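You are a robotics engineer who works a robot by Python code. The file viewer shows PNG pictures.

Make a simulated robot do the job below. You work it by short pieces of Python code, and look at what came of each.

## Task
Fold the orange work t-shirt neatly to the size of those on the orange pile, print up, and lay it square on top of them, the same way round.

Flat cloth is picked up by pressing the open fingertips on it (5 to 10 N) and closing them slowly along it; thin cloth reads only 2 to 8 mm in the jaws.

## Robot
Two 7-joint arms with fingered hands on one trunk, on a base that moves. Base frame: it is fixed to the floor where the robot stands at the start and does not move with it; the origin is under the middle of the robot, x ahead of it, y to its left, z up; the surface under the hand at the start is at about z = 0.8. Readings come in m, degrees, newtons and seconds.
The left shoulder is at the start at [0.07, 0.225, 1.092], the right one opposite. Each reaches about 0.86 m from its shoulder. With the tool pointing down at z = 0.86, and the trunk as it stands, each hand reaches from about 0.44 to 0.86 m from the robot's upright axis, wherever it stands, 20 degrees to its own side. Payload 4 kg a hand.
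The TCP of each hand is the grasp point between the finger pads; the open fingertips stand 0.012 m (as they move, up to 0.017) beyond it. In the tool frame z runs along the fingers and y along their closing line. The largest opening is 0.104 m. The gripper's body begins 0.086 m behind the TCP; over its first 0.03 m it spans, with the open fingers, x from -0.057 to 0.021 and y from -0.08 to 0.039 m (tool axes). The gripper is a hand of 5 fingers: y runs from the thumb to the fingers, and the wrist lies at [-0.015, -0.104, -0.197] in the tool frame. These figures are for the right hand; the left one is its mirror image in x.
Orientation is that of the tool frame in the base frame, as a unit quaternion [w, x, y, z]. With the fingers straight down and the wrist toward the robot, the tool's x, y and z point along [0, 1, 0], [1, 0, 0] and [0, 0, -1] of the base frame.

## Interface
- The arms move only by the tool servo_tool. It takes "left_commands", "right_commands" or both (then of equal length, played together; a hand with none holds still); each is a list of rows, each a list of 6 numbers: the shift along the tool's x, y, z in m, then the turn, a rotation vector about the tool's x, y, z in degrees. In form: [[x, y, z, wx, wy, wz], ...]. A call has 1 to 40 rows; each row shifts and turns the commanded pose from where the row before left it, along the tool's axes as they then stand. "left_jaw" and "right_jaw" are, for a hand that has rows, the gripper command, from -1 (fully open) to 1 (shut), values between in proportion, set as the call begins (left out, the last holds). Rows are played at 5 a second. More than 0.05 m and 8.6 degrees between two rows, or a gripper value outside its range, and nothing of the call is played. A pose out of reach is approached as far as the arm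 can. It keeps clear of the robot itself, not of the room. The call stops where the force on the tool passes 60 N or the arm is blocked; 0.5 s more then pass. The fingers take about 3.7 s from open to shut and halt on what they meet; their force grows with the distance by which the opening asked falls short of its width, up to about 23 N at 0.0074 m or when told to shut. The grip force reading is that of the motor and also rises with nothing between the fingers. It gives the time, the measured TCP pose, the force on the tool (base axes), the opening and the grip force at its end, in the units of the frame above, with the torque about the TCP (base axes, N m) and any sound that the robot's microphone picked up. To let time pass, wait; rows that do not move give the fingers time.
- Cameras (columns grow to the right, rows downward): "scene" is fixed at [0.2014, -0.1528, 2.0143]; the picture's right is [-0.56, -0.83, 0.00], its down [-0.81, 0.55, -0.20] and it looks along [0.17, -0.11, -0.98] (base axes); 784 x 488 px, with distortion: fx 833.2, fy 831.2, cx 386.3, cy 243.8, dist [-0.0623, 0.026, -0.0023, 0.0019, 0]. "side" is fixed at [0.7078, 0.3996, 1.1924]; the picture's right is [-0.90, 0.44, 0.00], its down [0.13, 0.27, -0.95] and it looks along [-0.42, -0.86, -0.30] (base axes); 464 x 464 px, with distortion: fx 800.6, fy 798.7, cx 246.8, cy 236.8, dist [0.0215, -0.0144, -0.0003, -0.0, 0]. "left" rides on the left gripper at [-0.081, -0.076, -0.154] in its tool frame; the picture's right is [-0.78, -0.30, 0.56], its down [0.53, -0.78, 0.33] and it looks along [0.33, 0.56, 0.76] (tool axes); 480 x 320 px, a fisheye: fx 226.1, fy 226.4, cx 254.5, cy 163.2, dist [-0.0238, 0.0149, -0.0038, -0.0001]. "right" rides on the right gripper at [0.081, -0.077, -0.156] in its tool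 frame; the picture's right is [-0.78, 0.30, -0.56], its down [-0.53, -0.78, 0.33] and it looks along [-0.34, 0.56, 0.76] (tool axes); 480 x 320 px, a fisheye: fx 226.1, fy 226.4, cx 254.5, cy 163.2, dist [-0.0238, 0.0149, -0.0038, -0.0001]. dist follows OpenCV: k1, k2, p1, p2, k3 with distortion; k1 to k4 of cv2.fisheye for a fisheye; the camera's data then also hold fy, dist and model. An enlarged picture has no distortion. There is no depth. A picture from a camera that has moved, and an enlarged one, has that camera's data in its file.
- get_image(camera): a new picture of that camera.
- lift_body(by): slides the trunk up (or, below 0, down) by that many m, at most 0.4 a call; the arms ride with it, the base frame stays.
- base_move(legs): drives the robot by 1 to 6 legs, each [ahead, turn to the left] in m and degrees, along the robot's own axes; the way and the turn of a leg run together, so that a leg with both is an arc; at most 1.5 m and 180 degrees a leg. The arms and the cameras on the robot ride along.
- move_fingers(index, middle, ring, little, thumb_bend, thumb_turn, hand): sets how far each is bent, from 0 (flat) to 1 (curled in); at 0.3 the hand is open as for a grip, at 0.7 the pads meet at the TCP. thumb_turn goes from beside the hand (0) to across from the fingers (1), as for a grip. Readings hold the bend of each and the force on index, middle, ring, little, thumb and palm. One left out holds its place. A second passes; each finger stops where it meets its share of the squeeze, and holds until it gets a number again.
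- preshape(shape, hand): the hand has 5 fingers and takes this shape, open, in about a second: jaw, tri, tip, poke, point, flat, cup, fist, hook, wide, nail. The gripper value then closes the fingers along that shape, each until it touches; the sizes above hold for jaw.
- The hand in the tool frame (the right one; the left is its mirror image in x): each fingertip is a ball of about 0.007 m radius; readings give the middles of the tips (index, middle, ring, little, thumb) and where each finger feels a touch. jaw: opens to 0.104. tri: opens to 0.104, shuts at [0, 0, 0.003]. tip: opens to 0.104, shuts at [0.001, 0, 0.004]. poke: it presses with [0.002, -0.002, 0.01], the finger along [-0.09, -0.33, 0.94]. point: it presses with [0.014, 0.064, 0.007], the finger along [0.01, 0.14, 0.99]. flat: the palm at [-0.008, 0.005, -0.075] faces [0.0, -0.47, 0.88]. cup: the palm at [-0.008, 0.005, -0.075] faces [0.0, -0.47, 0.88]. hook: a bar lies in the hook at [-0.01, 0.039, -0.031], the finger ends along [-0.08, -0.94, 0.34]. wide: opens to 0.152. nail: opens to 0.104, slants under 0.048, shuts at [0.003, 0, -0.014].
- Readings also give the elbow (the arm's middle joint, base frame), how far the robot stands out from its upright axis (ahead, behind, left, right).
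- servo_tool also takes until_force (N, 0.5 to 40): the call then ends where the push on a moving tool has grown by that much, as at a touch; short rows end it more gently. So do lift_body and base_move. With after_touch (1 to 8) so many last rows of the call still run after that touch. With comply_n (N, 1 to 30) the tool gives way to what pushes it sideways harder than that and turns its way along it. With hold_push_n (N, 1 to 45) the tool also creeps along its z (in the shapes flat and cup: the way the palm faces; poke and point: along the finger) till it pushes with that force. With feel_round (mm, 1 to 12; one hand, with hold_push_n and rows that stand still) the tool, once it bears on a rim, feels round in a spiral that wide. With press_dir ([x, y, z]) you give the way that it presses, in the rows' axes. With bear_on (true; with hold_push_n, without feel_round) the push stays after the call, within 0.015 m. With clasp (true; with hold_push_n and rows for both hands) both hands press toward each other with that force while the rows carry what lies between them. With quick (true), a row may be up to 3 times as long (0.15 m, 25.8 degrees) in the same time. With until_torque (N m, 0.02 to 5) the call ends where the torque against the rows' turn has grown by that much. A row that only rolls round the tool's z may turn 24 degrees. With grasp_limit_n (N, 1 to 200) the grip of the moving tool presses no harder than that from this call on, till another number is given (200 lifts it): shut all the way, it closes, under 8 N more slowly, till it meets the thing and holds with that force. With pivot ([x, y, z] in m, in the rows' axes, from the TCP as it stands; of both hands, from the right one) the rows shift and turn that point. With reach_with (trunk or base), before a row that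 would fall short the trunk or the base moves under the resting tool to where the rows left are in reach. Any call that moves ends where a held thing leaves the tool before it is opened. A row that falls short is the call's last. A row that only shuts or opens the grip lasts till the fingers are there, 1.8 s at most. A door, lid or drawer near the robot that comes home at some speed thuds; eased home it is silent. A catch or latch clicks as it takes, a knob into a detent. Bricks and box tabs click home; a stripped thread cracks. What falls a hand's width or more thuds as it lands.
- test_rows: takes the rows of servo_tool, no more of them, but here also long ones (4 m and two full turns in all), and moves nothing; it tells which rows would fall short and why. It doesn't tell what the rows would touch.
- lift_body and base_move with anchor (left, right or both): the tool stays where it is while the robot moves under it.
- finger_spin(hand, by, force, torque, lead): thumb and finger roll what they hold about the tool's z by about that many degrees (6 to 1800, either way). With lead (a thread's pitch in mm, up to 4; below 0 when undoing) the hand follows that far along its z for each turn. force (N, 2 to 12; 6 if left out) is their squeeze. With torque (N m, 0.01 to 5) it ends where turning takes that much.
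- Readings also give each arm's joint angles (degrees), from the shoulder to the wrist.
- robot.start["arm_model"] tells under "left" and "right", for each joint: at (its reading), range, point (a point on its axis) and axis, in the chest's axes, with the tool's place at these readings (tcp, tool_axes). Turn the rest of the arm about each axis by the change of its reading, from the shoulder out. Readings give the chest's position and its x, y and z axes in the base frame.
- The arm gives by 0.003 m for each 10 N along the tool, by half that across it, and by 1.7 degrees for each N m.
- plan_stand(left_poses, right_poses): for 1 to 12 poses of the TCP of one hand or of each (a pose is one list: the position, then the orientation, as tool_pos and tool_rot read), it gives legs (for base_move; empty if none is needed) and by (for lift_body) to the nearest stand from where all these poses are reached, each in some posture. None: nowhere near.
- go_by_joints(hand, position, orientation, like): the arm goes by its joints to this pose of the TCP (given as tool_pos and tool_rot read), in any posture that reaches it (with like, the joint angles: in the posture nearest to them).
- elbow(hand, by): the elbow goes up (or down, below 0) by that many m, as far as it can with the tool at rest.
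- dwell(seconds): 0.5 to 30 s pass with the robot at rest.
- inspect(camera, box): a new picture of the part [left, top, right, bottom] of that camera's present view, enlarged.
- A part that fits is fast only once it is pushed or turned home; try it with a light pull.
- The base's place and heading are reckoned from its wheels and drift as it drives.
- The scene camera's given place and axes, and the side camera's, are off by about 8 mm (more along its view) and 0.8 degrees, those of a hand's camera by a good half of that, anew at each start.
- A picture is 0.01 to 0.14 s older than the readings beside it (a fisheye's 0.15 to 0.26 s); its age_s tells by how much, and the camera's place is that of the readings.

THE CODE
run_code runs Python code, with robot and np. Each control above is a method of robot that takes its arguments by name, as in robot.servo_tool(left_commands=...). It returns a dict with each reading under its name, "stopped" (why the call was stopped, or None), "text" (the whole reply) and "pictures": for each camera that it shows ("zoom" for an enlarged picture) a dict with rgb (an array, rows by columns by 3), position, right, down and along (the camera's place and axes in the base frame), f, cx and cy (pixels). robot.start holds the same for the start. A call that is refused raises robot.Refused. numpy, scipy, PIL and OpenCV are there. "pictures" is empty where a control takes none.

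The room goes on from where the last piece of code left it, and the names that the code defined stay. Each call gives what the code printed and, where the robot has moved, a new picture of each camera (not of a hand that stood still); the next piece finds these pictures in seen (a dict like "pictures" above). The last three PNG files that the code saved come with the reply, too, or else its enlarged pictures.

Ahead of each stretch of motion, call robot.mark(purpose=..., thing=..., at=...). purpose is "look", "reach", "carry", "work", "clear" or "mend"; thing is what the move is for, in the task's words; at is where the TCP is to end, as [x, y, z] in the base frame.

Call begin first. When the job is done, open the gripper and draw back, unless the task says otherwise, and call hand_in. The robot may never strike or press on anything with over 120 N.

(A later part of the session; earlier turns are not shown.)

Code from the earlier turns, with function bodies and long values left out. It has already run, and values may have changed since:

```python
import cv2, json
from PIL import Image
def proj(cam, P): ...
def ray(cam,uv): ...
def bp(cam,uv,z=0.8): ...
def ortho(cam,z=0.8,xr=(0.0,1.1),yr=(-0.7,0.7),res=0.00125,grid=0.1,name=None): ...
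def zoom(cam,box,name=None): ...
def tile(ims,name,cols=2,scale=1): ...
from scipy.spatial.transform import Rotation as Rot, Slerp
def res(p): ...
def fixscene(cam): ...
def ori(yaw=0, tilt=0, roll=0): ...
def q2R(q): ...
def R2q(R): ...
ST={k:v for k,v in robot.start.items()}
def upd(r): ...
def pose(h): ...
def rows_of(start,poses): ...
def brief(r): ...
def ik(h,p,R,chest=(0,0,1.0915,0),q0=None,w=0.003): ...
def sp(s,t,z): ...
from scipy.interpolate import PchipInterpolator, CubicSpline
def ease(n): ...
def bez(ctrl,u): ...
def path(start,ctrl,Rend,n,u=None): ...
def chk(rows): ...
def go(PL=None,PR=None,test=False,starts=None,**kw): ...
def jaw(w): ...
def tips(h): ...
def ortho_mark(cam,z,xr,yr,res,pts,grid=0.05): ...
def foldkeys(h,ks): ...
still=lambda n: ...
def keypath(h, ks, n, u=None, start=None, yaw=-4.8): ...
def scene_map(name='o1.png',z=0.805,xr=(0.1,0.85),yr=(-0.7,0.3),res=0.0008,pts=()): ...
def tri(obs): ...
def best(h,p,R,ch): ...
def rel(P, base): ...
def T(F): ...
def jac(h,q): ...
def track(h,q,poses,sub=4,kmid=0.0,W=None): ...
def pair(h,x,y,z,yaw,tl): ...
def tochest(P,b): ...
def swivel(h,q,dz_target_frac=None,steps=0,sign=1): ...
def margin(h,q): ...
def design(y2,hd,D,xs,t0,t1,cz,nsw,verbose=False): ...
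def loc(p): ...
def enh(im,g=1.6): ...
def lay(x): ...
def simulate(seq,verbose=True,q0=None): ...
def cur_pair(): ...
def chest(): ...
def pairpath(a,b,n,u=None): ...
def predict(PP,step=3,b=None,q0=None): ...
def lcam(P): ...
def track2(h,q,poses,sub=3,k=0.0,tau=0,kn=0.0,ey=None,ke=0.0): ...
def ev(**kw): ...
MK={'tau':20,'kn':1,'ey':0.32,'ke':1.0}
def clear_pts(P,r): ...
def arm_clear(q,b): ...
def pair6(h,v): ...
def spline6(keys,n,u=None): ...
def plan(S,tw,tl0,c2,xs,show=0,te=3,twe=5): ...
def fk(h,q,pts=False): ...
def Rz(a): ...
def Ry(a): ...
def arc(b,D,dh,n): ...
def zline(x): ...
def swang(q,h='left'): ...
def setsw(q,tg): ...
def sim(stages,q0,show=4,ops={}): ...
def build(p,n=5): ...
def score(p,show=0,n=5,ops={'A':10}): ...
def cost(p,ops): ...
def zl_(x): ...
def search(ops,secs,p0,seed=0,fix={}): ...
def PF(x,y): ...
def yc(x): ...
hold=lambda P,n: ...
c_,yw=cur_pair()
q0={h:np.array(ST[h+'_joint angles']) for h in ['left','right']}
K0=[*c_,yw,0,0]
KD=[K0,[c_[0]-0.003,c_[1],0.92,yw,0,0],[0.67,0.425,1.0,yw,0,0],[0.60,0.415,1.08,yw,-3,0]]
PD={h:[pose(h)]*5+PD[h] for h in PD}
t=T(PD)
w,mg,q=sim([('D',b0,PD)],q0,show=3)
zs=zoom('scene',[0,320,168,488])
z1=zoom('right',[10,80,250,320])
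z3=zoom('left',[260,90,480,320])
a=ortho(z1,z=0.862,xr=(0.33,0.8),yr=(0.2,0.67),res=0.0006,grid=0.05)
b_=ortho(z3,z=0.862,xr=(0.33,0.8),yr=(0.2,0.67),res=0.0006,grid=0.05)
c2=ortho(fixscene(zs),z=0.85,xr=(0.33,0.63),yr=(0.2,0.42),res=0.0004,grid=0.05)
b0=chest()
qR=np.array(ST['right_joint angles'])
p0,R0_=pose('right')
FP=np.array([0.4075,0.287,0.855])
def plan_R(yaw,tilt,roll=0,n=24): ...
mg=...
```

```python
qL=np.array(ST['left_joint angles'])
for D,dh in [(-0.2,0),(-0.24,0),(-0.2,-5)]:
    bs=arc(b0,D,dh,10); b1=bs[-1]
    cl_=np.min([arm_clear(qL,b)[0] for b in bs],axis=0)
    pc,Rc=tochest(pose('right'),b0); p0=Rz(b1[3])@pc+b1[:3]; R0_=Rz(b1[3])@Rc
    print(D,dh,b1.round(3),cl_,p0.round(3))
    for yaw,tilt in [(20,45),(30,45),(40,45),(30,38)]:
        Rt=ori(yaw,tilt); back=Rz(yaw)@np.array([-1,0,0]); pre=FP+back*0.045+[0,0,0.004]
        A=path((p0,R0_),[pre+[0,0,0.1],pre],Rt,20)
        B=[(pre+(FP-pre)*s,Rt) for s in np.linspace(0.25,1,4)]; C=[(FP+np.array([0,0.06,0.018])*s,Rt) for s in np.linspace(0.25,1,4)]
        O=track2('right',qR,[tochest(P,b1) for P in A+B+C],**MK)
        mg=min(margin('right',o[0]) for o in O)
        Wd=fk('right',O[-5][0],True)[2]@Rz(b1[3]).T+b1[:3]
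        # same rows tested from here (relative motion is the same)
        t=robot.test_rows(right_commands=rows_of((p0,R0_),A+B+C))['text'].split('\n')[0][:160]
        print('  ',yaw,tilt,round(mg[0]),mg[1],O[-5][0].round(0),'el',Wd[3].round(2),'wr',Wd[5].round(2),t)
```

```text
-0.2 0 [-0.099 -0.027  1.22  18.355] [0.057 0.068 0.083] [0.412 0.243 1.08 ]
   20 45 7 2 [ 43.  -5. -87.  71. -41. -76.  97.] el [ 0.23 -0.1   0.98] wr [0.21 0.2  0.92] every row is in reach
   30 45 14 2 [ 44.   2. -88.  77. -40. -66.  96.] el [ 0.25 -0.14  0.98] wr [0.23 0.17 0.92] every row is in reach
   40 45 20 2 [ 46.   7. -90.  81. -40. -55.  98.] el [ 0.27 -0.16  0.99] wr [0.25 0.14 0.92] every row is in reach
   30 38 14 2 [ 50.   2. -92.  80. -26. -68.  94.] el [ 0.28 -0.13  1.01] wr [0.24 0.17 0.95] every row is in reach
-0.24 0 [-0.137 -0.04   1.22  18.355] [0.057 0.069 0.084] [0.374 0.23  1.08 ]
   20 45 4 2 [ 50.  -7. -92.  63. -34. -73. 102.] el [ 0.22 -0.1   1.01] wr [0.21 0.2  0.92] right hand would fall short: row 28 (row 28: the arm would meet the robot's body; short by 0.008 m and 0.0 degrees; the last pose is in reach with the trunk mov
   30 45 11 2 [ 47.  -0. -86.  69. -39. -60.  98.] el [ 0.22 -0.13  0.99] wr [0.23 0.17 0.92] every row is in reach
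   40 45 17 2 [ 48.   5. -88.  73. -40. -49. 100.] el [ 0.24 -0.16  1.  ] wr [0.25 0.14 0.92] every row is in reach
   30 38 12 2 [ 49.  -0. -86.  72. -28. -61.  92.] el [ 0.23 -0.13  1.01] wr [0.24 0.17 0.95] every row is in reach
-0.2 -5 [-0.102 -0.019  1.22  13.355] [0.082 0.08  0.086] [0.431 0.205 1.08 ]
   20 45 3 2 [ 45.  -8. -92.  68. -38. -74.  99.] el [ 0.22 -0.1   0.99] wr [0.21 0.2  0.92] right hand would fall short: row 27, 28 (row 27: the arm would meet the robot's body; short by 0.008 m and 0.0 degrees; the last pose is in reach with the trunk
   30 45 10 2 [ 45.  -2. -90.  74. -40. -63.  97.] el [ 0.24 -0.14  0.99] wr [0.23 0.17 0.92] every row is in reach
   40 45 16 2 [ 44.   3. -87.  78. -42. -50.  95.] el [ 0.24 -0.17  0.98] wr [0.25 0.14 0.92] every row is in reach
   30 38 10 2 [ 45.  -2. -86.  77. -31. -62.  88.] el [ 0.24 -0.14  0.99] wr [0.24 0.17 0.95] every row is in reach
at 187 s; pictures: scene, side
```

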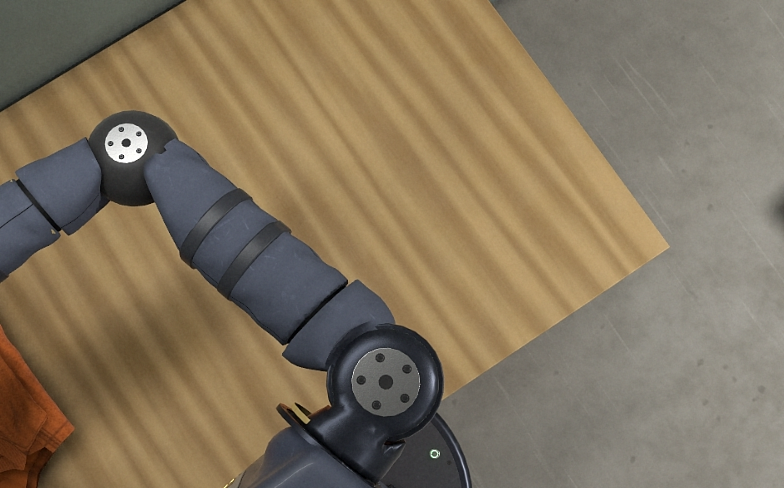

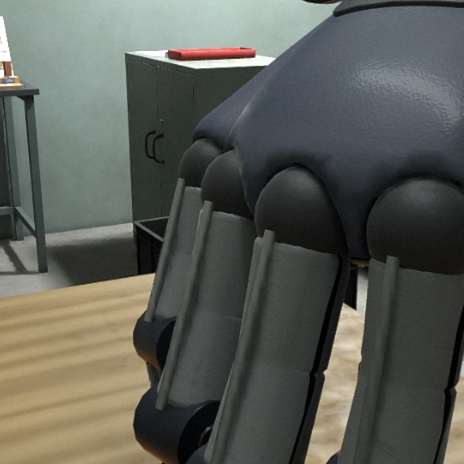

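```python
robot.mark(purpose='mend',thing="orange work t-shirt's hem corner",at=[0.37,0.261,0.86])
r=upd(robot.base_move(legs=[[-0.2,0]])); brief(r)
print([l for l in r['text'].split('\n') if 'stop' in l or 'short' in l])
print(arm_clear(ST['left_joint angles'],chest()))
z1=zoom('right',[90,40,290,240]); z3=zoom('left',[220,40,420,240])
a=ortho(z1,z=0.85,xr=(0.33,0.8),yr=(0.2,0.67),res=0.0006,grid=0.05)
b_=ortho(z3,z=0.85,xr=(0.33,0.8),yr=(0.2,0.67),res=0.0006,grid=0.05)
tile([enh(x,0.8) for x in [a,b_]],'o1.png')
tile([z1['rgb'],z3['rgb']],'o3.png',scale=1.7)
```

```text
t 188.9 stopped None
left [0.419, 0.4671, 1.08] yaw,tilt,roll [-1.7 -0.5 -2.8] F [-0.2, 1.8, 1.5] w 0.0349 gf 0.1 [0.0, 0.0, 0.0, 0.0, 0.0, 0.1] q [54.4, 23.1, -2.1, 84.1, 37.4, -103.6, -11.8] elb [0.11, 0.415, 1.059]
right [0.4214, 0.2467, 1.0792] yaw,tilt,roll [18.4 -0.6  4. ] F [1.9, -0.6, -0.4] w 0.0356 gf 0.0 [0.0, 0.1, 0.0, 0.0, 0.1, 0.0] q [92.7, 5.0, -83.3, 85.8, 56.7, -87.3, 81.0] elb [0.363, -0.12, 1.238]
base [-0.093, -0.0211, 18.5] chest [-0.0893, -0.0235, 1.2199]
['stops so far: 3']
(array([0.056, 0.071, 0.135]), array([0.11073375, 0.41605665, 1.05928857]), array([0.31667996, 0.49515232, 1.27788825]))
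at 189 s; pictures: scene, right, left, side, o1.png, o3.png
```

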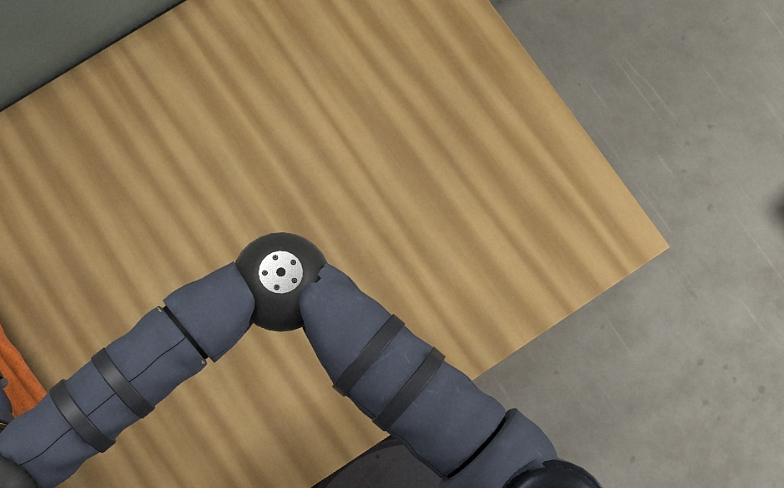

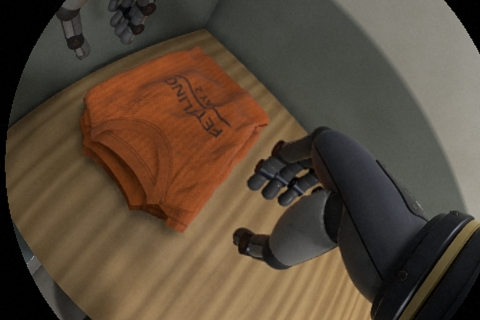

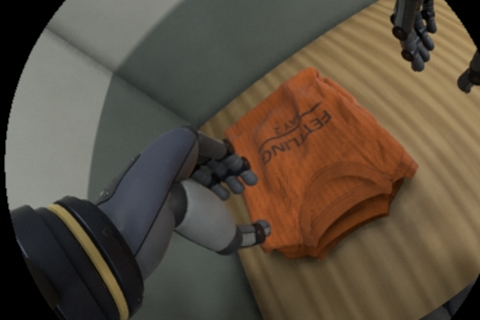

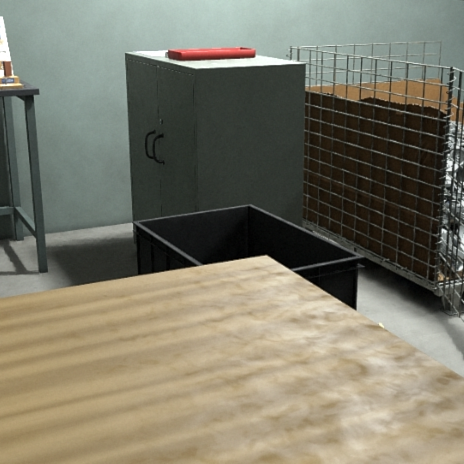

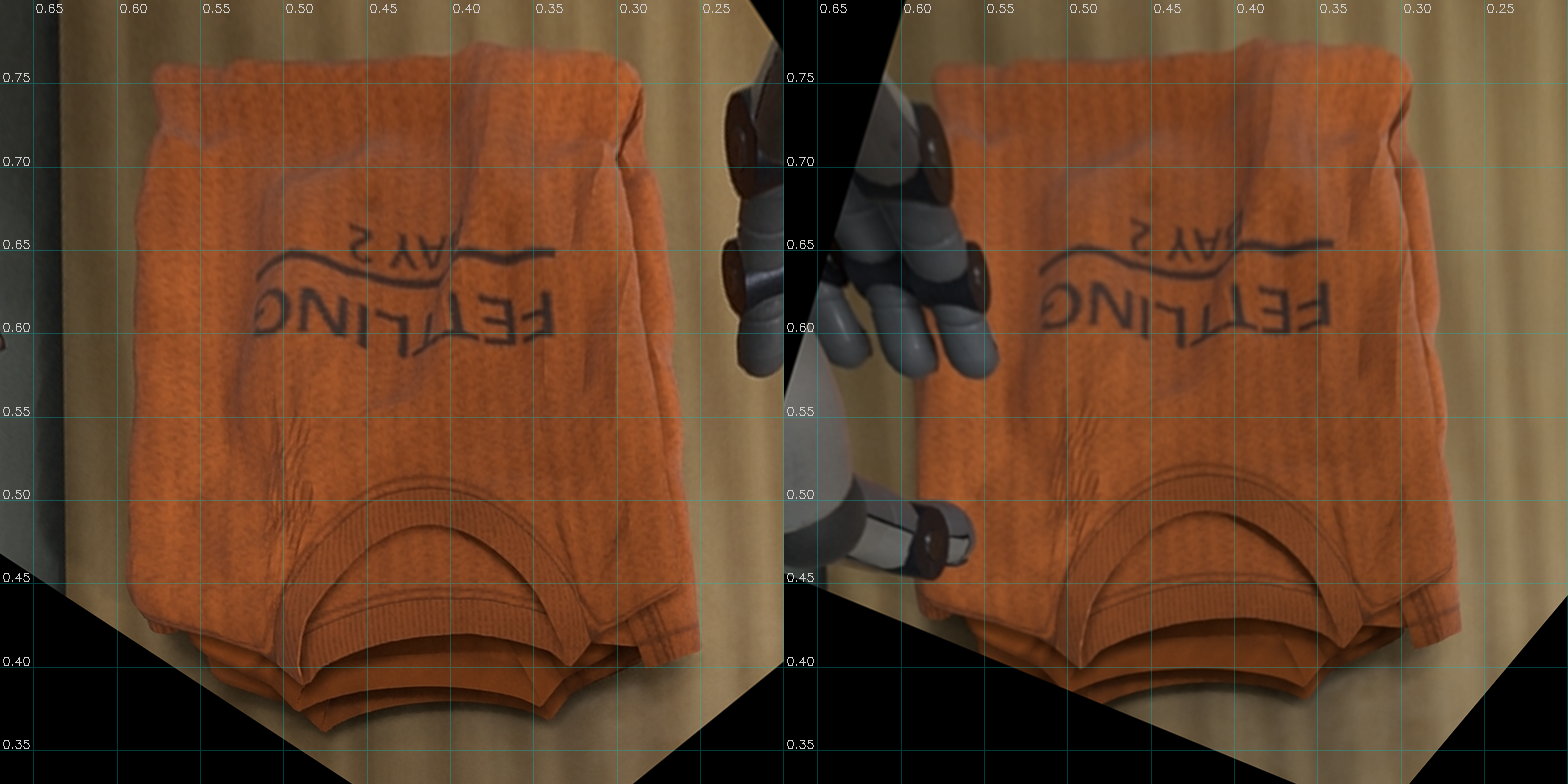

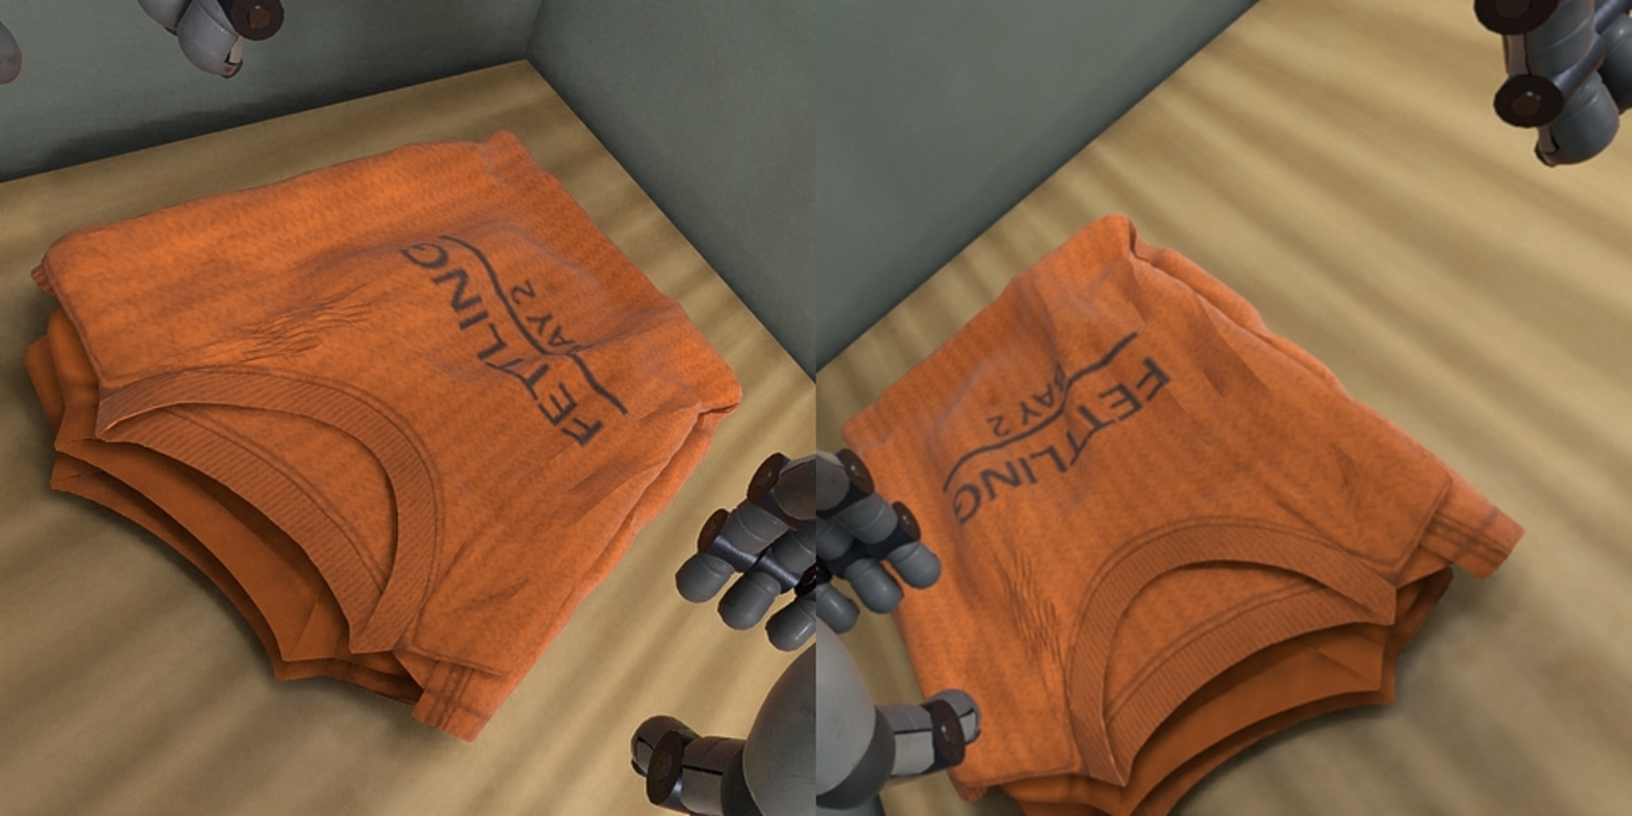

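```python
zR1=zoom('right',[135,180,205,245]); zL1=zoom('left',[375,140,435,205]); zR2=zoom('right',[65,95,125,165])
tile([enh(x['rgb'],0.8) for x in [zR1,zL1,zR2]],'o3.png',cols=3,scale=1.2)
a=ortho(zR1,z=0.865,xr=(0.36,0.48),yr=(0.23,0.36),res=0.0002,grid=0.01)
b_=ortho(zL1,z=0.865,xr=(0.36,0.48),yr=(0.23,0.36),res=0.0002,grid=0.01)
tile([enh(x,0.8) for x in [a,b_]],'o1.png')
print(zR1['position'],zL1['position'])
```

```text
[0.3269 0.288  1.2407] [0.3424 0.3965 1.2389]
at 189 s; pictures: o3.png, o1.png
```

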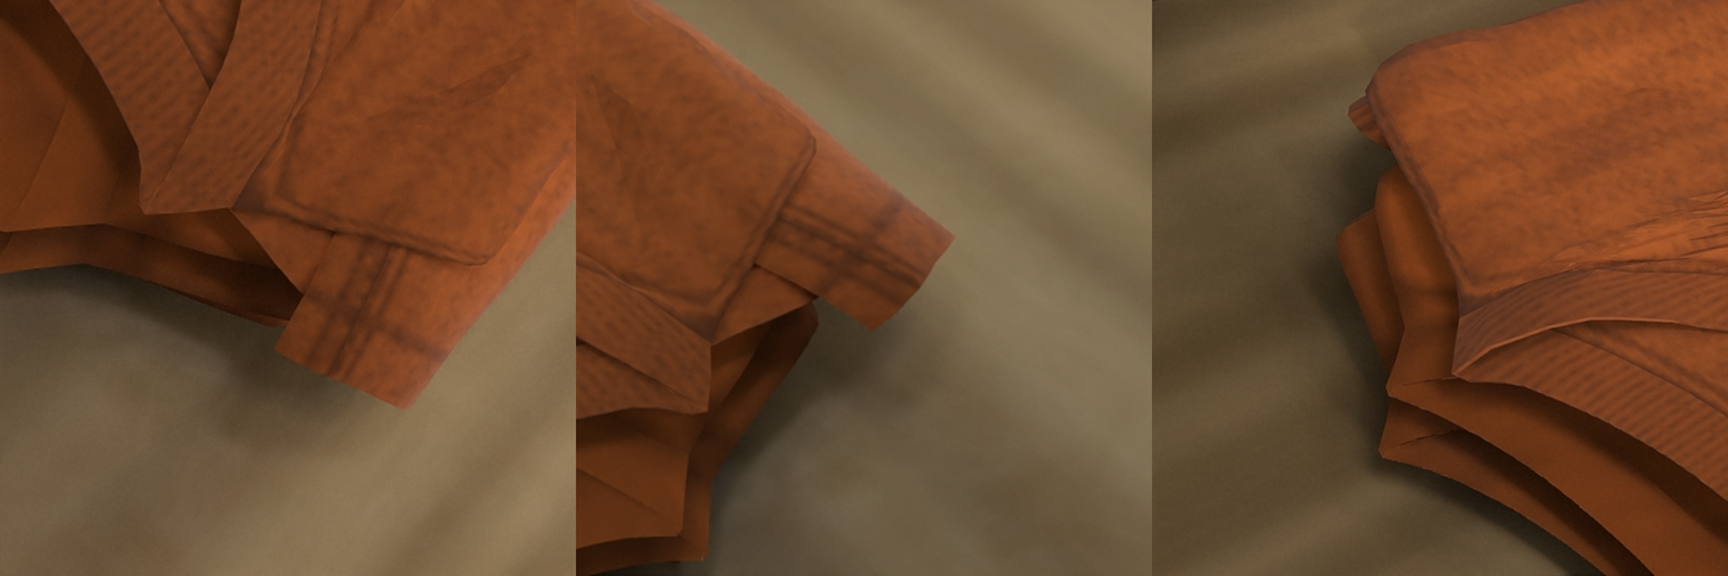

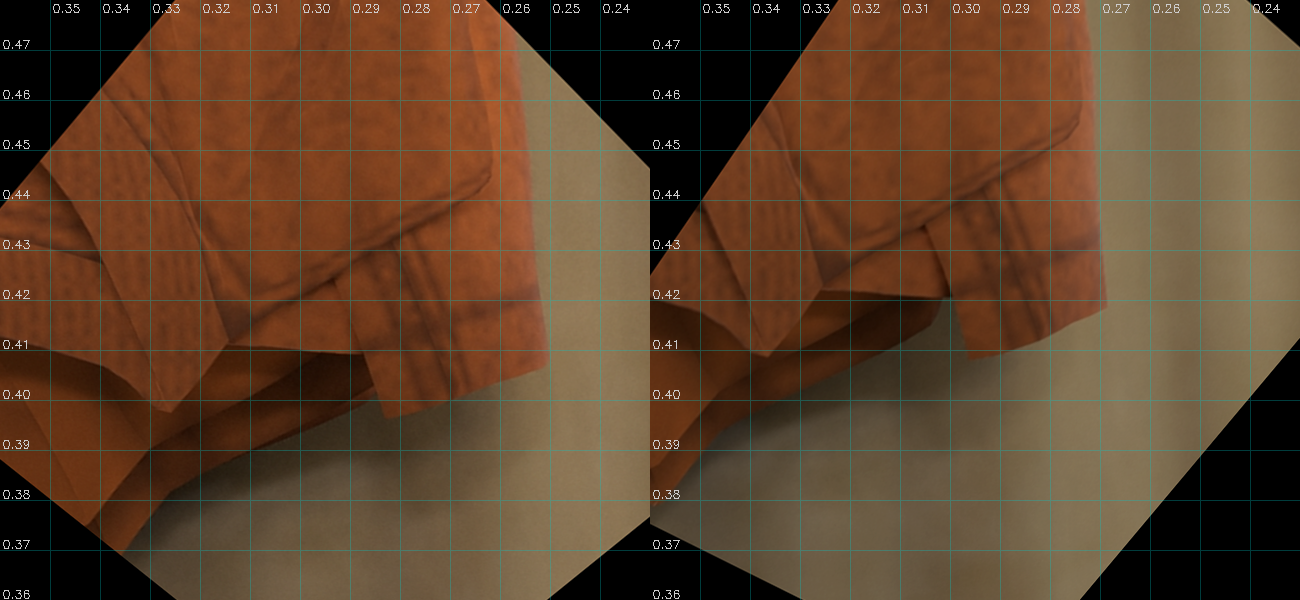

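```python
FP=np.array([0.408,0.285,0.863]); YW=35; Rt=ori(YW,45); back=Rz(YW)@np.array([-1,0,0]); pre=FP+back*0.04+[0,0,0.003]
robot.mark(purpose='mend',thing="orange work t-shirt's hem corner",at=[float(x) for x in pre])
r=upd(robot.preshape(shape='tip',hand='right')); print(ST['right_fingertips'],ST['right_bend'],ST['right_grip_width'])
p0,R0_=pose('right')
A=path((p0,R0_),[pre+[-0.015,-0.01,0.1],pre],Rt,18)
t=T({'right':A}); print(t)
b1=chest(); O=track2('right',np.array(ST['right_joint angles']),[tochest(P,b1) for P in A],**MK)
print(min(margin('right',o[0]) for o in O), min((Rz(b1[3])@o[1]+b1[:3])[2] for o in O))
ft=np.array(ST['right_fingertips'])
print((ft@Rt.T+pre).round(3))
```

```text
[[-0.0003, 0.0562, 0.0039], [-0.0092, -0.0029, -0.0455], [-0.0235, -0.0068, -0.0511], [-0.0356, -0.009, -0.0569], [-0.0001, -0.0576, 0.0026]] [0.31, 0.92, 0.93, 0.93, 0.34, 0.98] 0.0972
every row is in reach
right fingertips at the last pose, as now bent (base frame): [[0.41, 0.287, 0.905], [0.352, 0.235, 0.896], [0.354, 0.219, 0.897], [0.356, 0.205, 0.902], [0.342, 0.24, 0.823]]
(np.float64(27.766871508550594), 6) 1.0174576338490442
[[0.41  0.286 0.903]
 [0.352 0.235 0.896]
 [0.355 0.219 0.897]
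 [0.357 0.206 0.9  ]
 [0.343 0.24  0.823]]
at 190 s; pictures: scene, right, side
```

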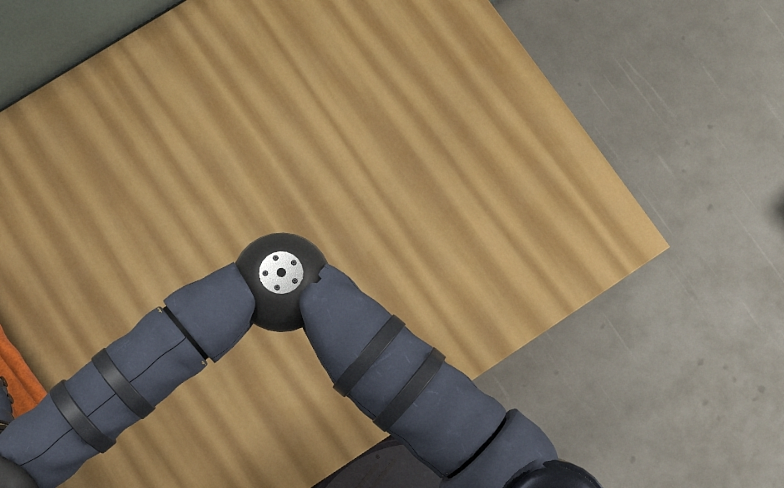

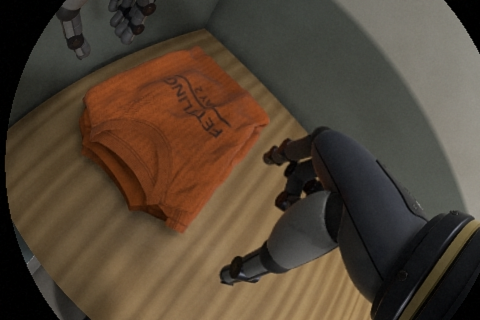

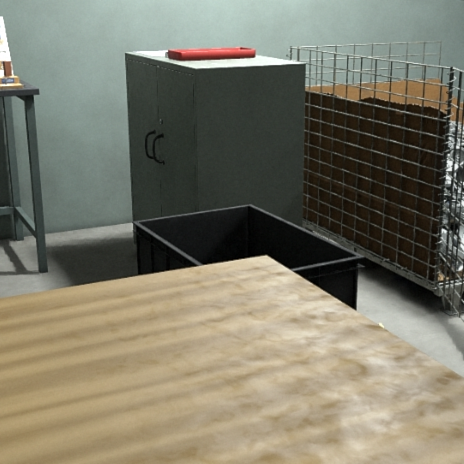

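```python
r=go(None,A,right_jaw=jaw(0.028))
print(ST['right_fingertips']); print(tips('right').round(4))
zR=zoom('right',[190,130,310,250]); zs=zoom('scene',[0,388,130,488]); zL=zoom('left',[375,140,455,220])
tile([enh(x['rgb'],0.8) for x in [zR,zL,zs]],'o3.png',cols=2,scale=1.3)
```

```text
t 194.4 stopped None
left [0.4184, 0.4667, 1.0804] yaw,tilt,roll [-1.7 -0.5 -2.8] F [0.2, 0.3, 1.9] w 0.0349 gf 0.0 [0.0, 0.0, 0.1, 0.0, 0.0, 0.0] q [54.3, 23.1, -2.1, 84.1, 37.4, -103.5, -11.8] elb [0.11, 0.415, 1.059]
right [0.3751, 0.2622, 0.8653] yaw,tilt,roll [34.9 45.   0.2] F [1.9, -0.4, 3.4] w 0.027 gf 0.0 [0.0, 0.1, 0.1, 0.0, 0.1, 0.0] q [64.2, 3.5, -116.4, 91.1, -24.4, -81.0, 113.9] elb [0.326, -0.125, 1.069]
base [-0.093, -0.0211, 18.5] chest [-0.0902, -0.0238, 1.2205]
[[0.0002, 0.0208, 0.0041], [-0.0087, -0.0023, -0.0478], [-0.025, -0.0071, -0.0554], [-0.0363, -0.0081, -0.061], [0.0, -0.0218, 0.003]]
[[0.3894 0.2724 0.8771]
 [0.3511 0.2347 0.8974]
 [0.3532 0.2163 0.8994]
 [0.3559 0.2044 0.9026]
 [0.3642 0.2546 0.8478]]
at 194 s; pictures: scene, right, side
```

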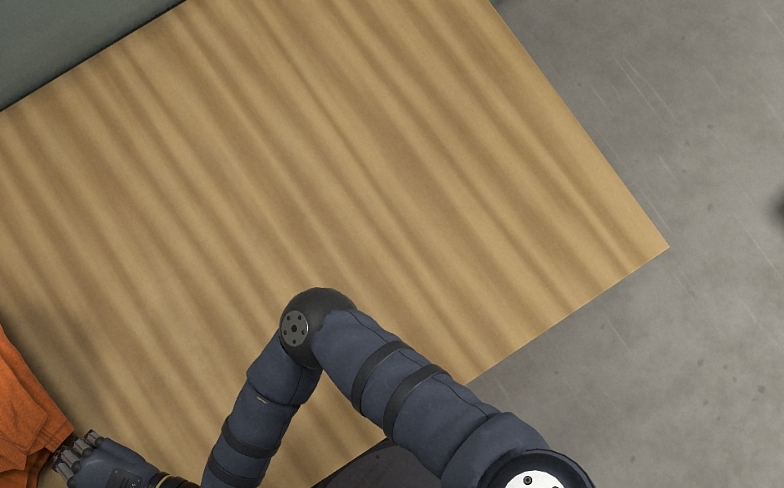

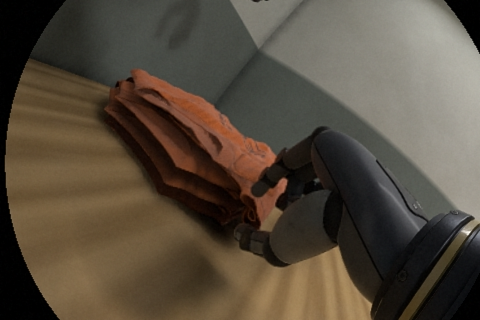

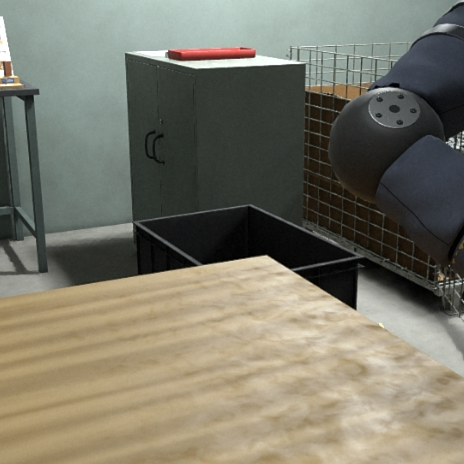

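```python
zR=zoom('right',[205,160,295,250]); zs=zoom('scene',[0,388,130,488]); zL=zoom('left',[375,140,455,220]); zW=zoom('right',[90,55,300,250])
def upright(cam):
    # rotate the picture so that world up is up
    u=np.array([cam['right'][2],cam['down'][2]]); ang=np.degrees(np.arctan2(u[0],-u[1]))
    h,w=cam['rgb'].shape[:2]; M=cv2.getRotationMatrix2D((w/2,h/2),ang,1.0)
    return cv2.warpAffine(np.ascontiguousarray(cam['rgb']),M,(w,h),flags=cv2.INTER_CUBIC)
tile([enh(upright(zR),0.6),enh(upright(zW),0.6)],'p1.png',scale=1.7)
tile([zL['rgb'],zs['rgb']],'p2.png',scale=1.1)
Image.fromarray(cv2.resize(enh(zR['rgb'],0.6),None,fx=2,fy=2,interpolation=cv2.INTER_CUBIC)).save('p3.png')
```

```text
at 194 s; pictures: p1.png, p2.png, p3.png
```

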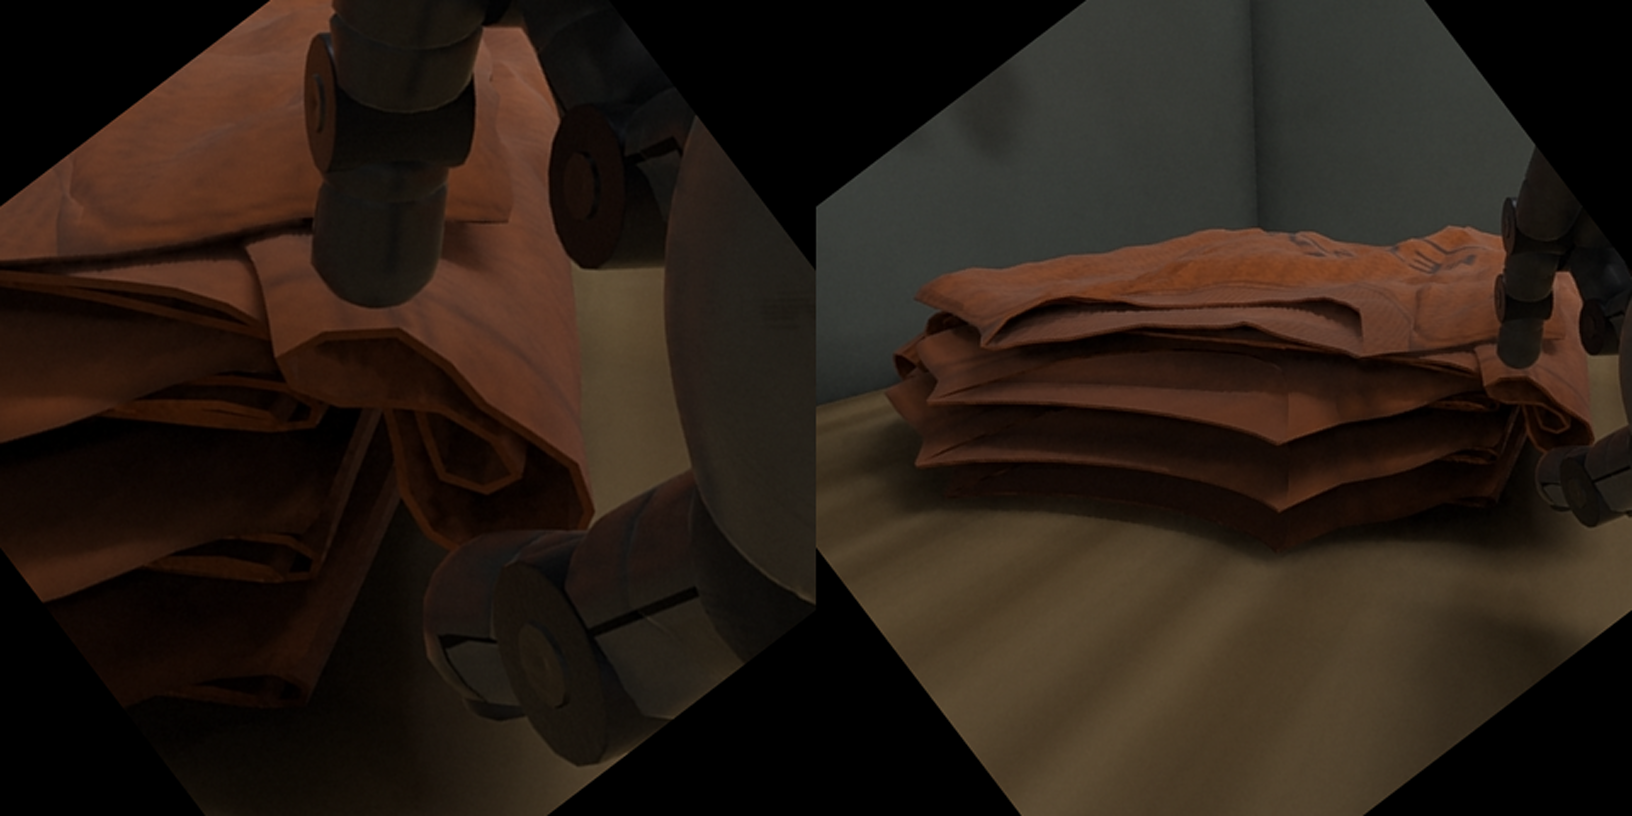

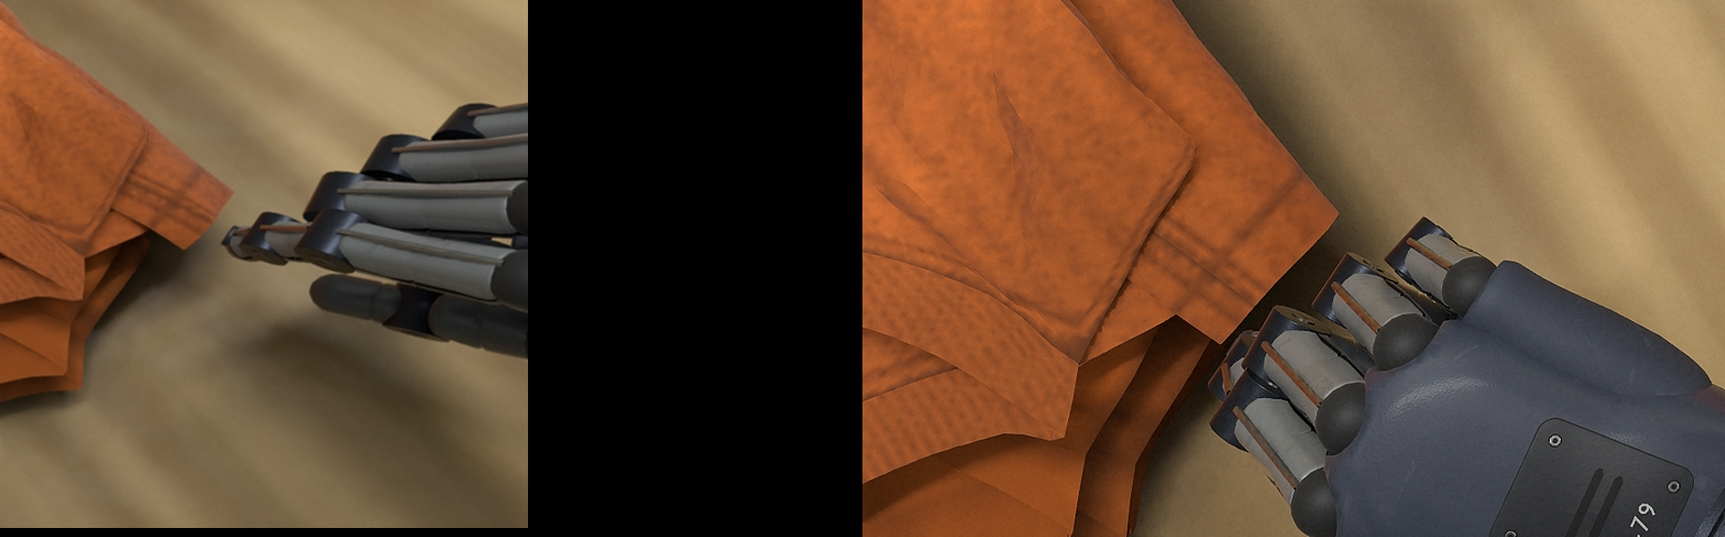

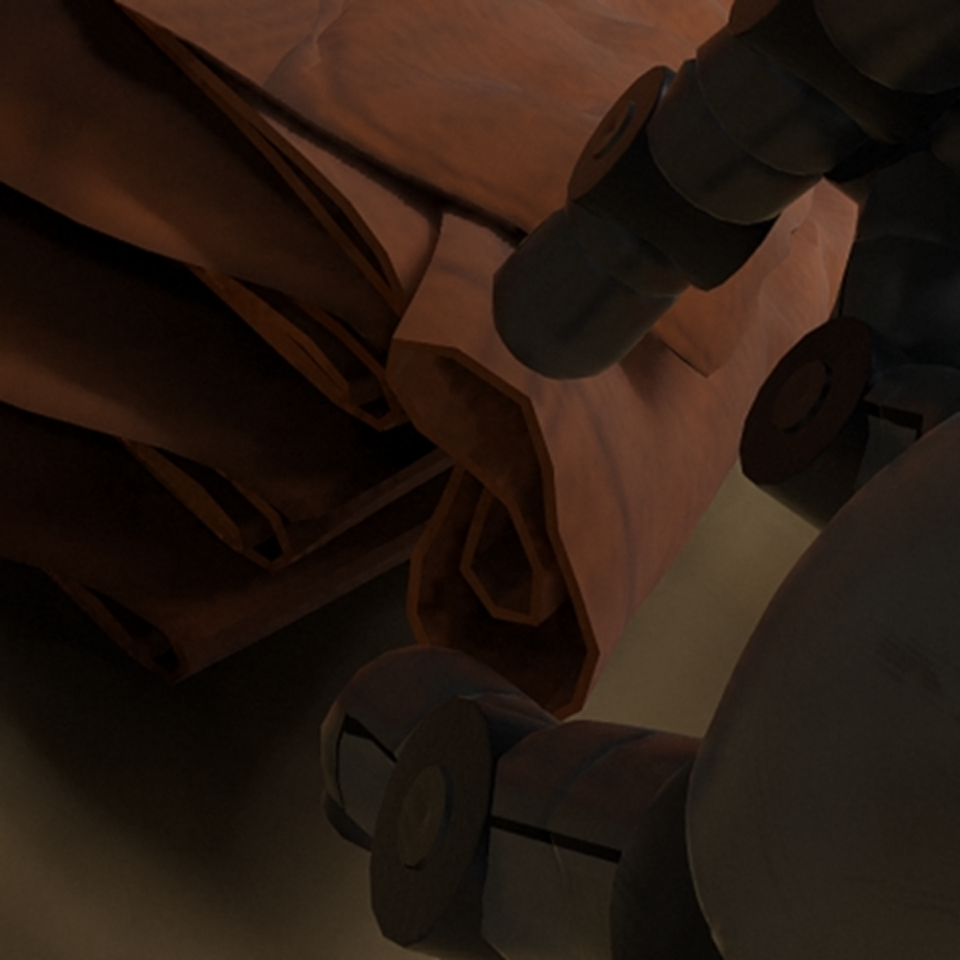

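```python
tp=tips('right')
def ov(cam,pts,rr=0.007,sc=2,g=1.4):
    im=cv2.resize(enh(cam['rgb'],g),None,fx=sc,fy=sc,interpolation=cv2.INTER_CUBIC)
    for p in pts:
        uv=(proj(cam,np.array(p)[None])[0]+0.5)*sc; d=np.linalg.norm(p-cam['position'])
        cv2.circle(im,(int(uv[0]),int(uv[1])),3,(0,255,0),1); cv2.circle(im,(int(uv[0]),int(uv[1])),int(sc*cam['f']*rr/d),(0,255,0),1)
    return im
tile([ov(zR,tp[[0,4]]),ov(zL,tp[[0,4]])],'p1.png')
print('tip',tri([(zR,(197.5,171)),(zR1,(230,291.7))]),tri([(zR,(197.5,171)),(zL1,(246.7,275.8))]))
print('seam',tri([(zR,(265,199)),(zR1,(283,315))]))
print('corner',tri([(zR,(299,327.5)),(zR1,(337.5,340))]))
zsf=fixscene(zs)
print(bp(zsf,[[(1222-862)/1.1,344/1.1]],0.865), bp(zL,[[187/1.1,249/1.1]],0.865))
Image.fromarray(ov(zsf,tp[[0,4]])).save('p2.png')
```

```text
tip (array([0.3982, 0.2811, 0.8576]), [0.001, 0.001]) (array([0.412 , 0.288 , 0.8516]), [0.0049, 0.0049])
seam (array([0.4026, 0.267 , 0.8613]), [0.0001, 0.0001])
corner (array([0.412 , 0.248 , 0.8434]), [0.0007, 0.0007])
[[0.40283976 0.27102361 0.865     ]] [[0.40602347 0.29399487 0.865     ]]
at 194 s; pictures: p1.png, p2.png
```

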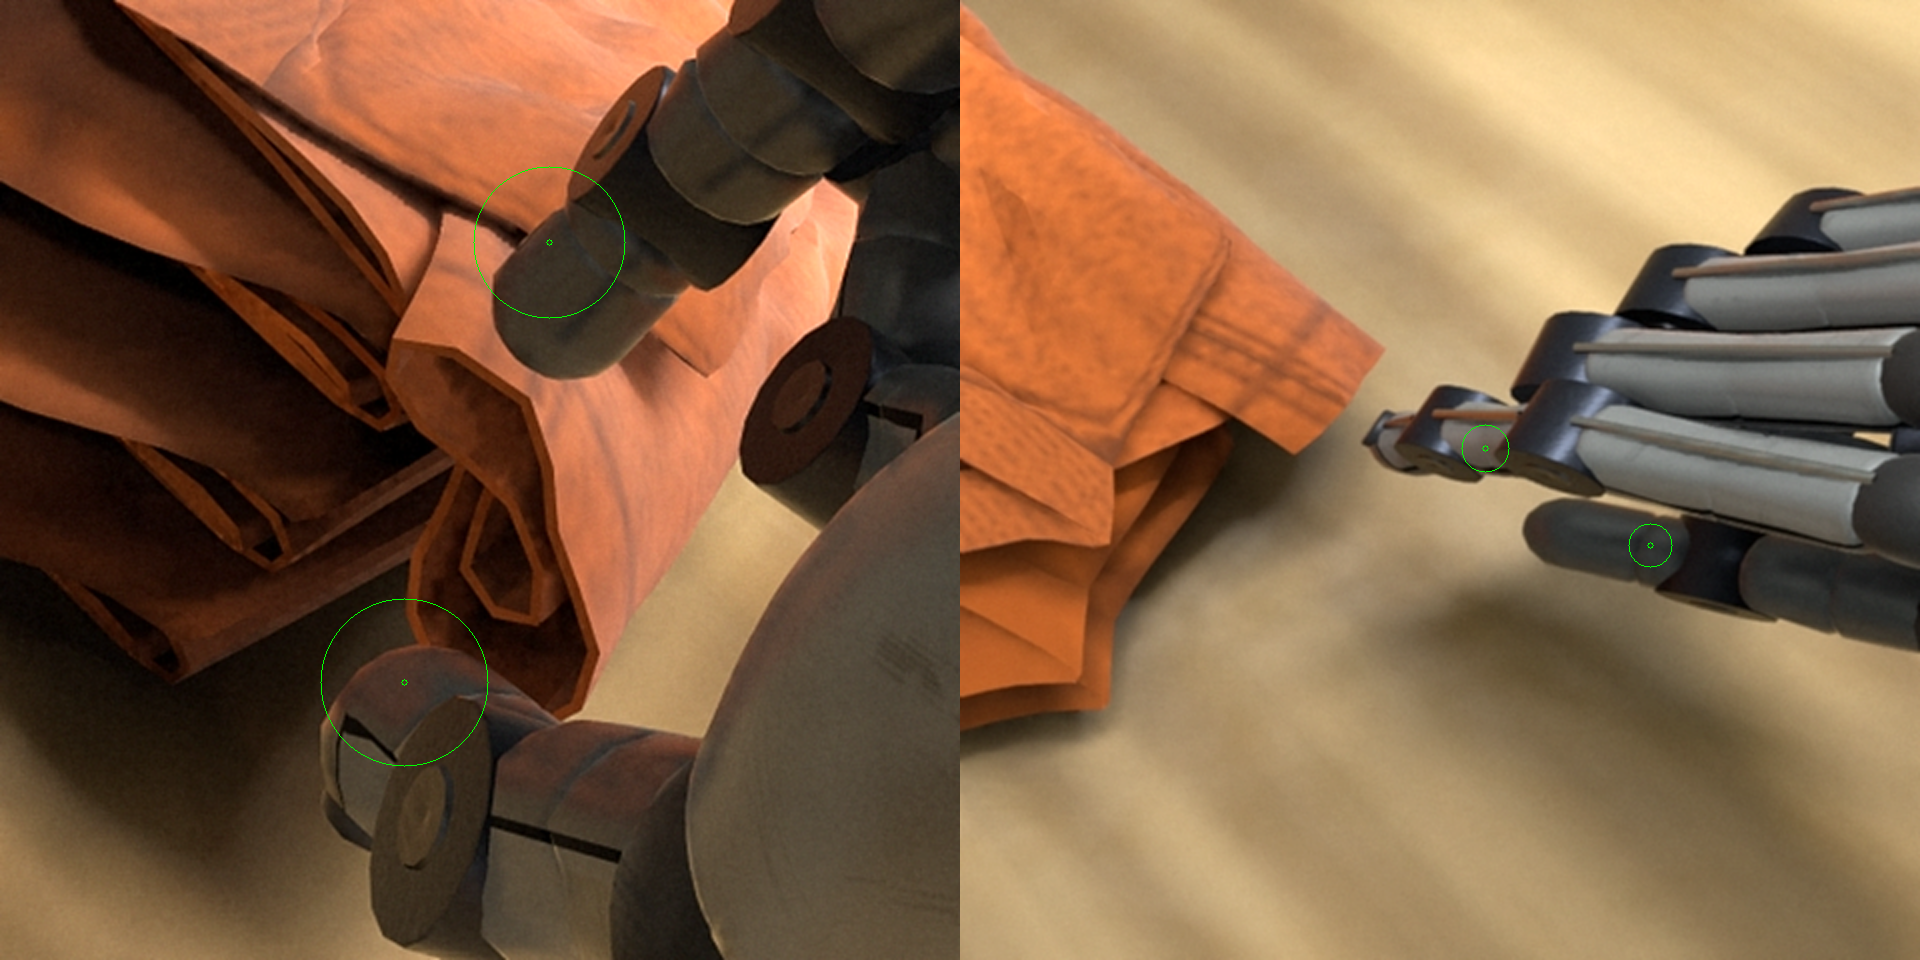

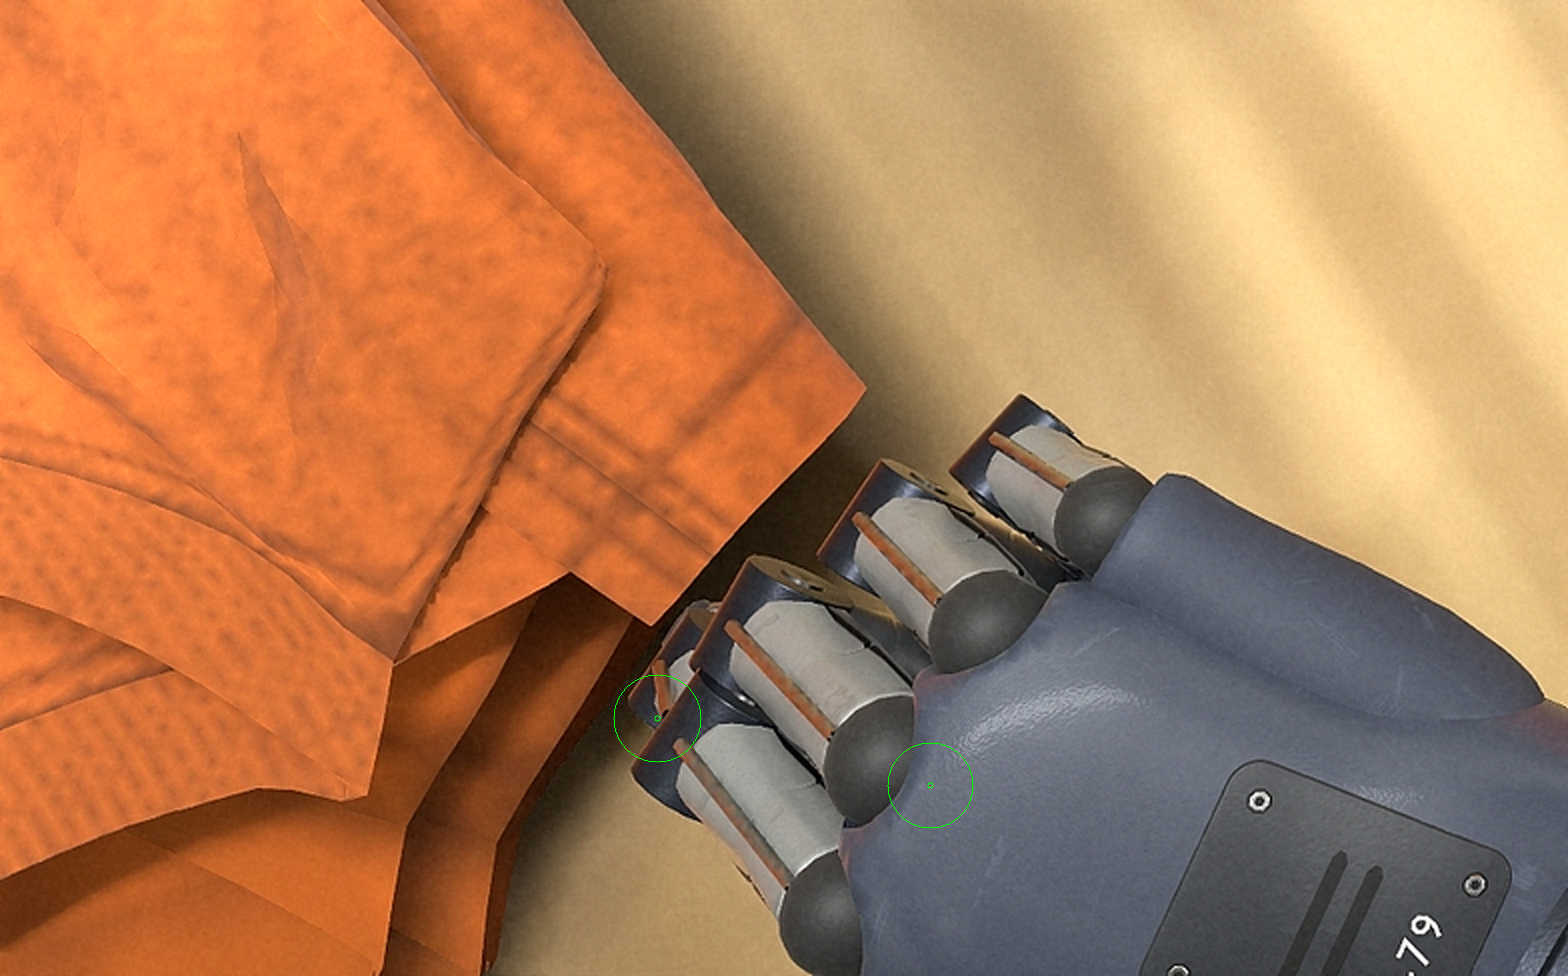

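```python
Rt=ori(35,55); G0=np.array([0.410,0.273,0.863])
p0,R0_=pose('right'); n=9; u=ease(n)
Rs=Slerp([0,1],Rot.from_matrix([R0_,Rt]))(np.clip(u*1.5,0,1)).as_matrix()
A=[(p0+(G0-p0)*u[i]+np.array([0,0,-0.001])*np.sin(np.pi*u[i]),Rs[i]) for i in range(n)]
PULL=[(G0+np.array([-0.004,0.06,0.012])*s,Rt) for s in np.linspace(0.25,1,4)]
t=T({'right':A+PULL}); print(t[:100])
b1=chest(); O=track2('right',np.array(ST['right_joint angles']),[tochest(P,b1) for P in A+PULL],**MK)
Wd=fk('right',O[-5][0],True)[2]@Rz(b1[3]).T+b1[:3]; print(min(margin('right',o[0]) for o in O),Wd[3:].round(3))
if 'every row' in t:
    robot.mark(purpose='mend',thing="orange work t-shirt's hem corner",at=[float(x) for x in G0])
    r=go(None,A,right_jaw=jaw(0.023))
    print(tips('right').round(4))
```

```text
every row is in reach
right fingertips at the last pose, as now bent (base frame): [[0.419, 0.343, 0
(np.float64(19.521304680437982), 2) [[ 0.271 -0.161  0.984]
 [ 0.27  -0.067  0.945]
 [ 0.237  0.134  0.891]
 [ 0.282  0.165  0.893]]
t 196.6 stopped None
left [0.4184, 0.4668, 1.0804] yaw,tilt,roll [-1.7 -0.5 -2.8] F [0.3, 0.3, 1.8] w 0.0349 gf 0.1 [0.1, 0.0, 0.0, 0.1, 0.0, 0.1] q [54.3, 23.1, -2.1, 84.1, 37.4, -103.5, -11.8] elb [0.11, 0.415, 1.059]
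right [0.4101, 0.2732, 0.864] yaw,tilt,roll [35.3 54.9 -0.6] F [0.4, -1.2, 2.9] w 0.0212 gf 0.0 [0.1, 0.0, 0.0, 0.1, 0.0, 0.0] q [60.0, 2.6, -115.6, 80.1, -37.5, -78.2, 119.2] elb [0.314, -0.123, 1.048]
base [-0.093, -0.0211, 18.5] chest [-0.0902, -0.0238, 1.2205]
[[0.4212 0.281  0.8767]
 [0.3825 0.2429 0.8885]
 [0.3845 0.2244 0.8905]
 [0.3852 0.2113 0.8934]
 [0.4032 0.2679 0.8464]]
at 197 s; pictures: scene, right, side
```

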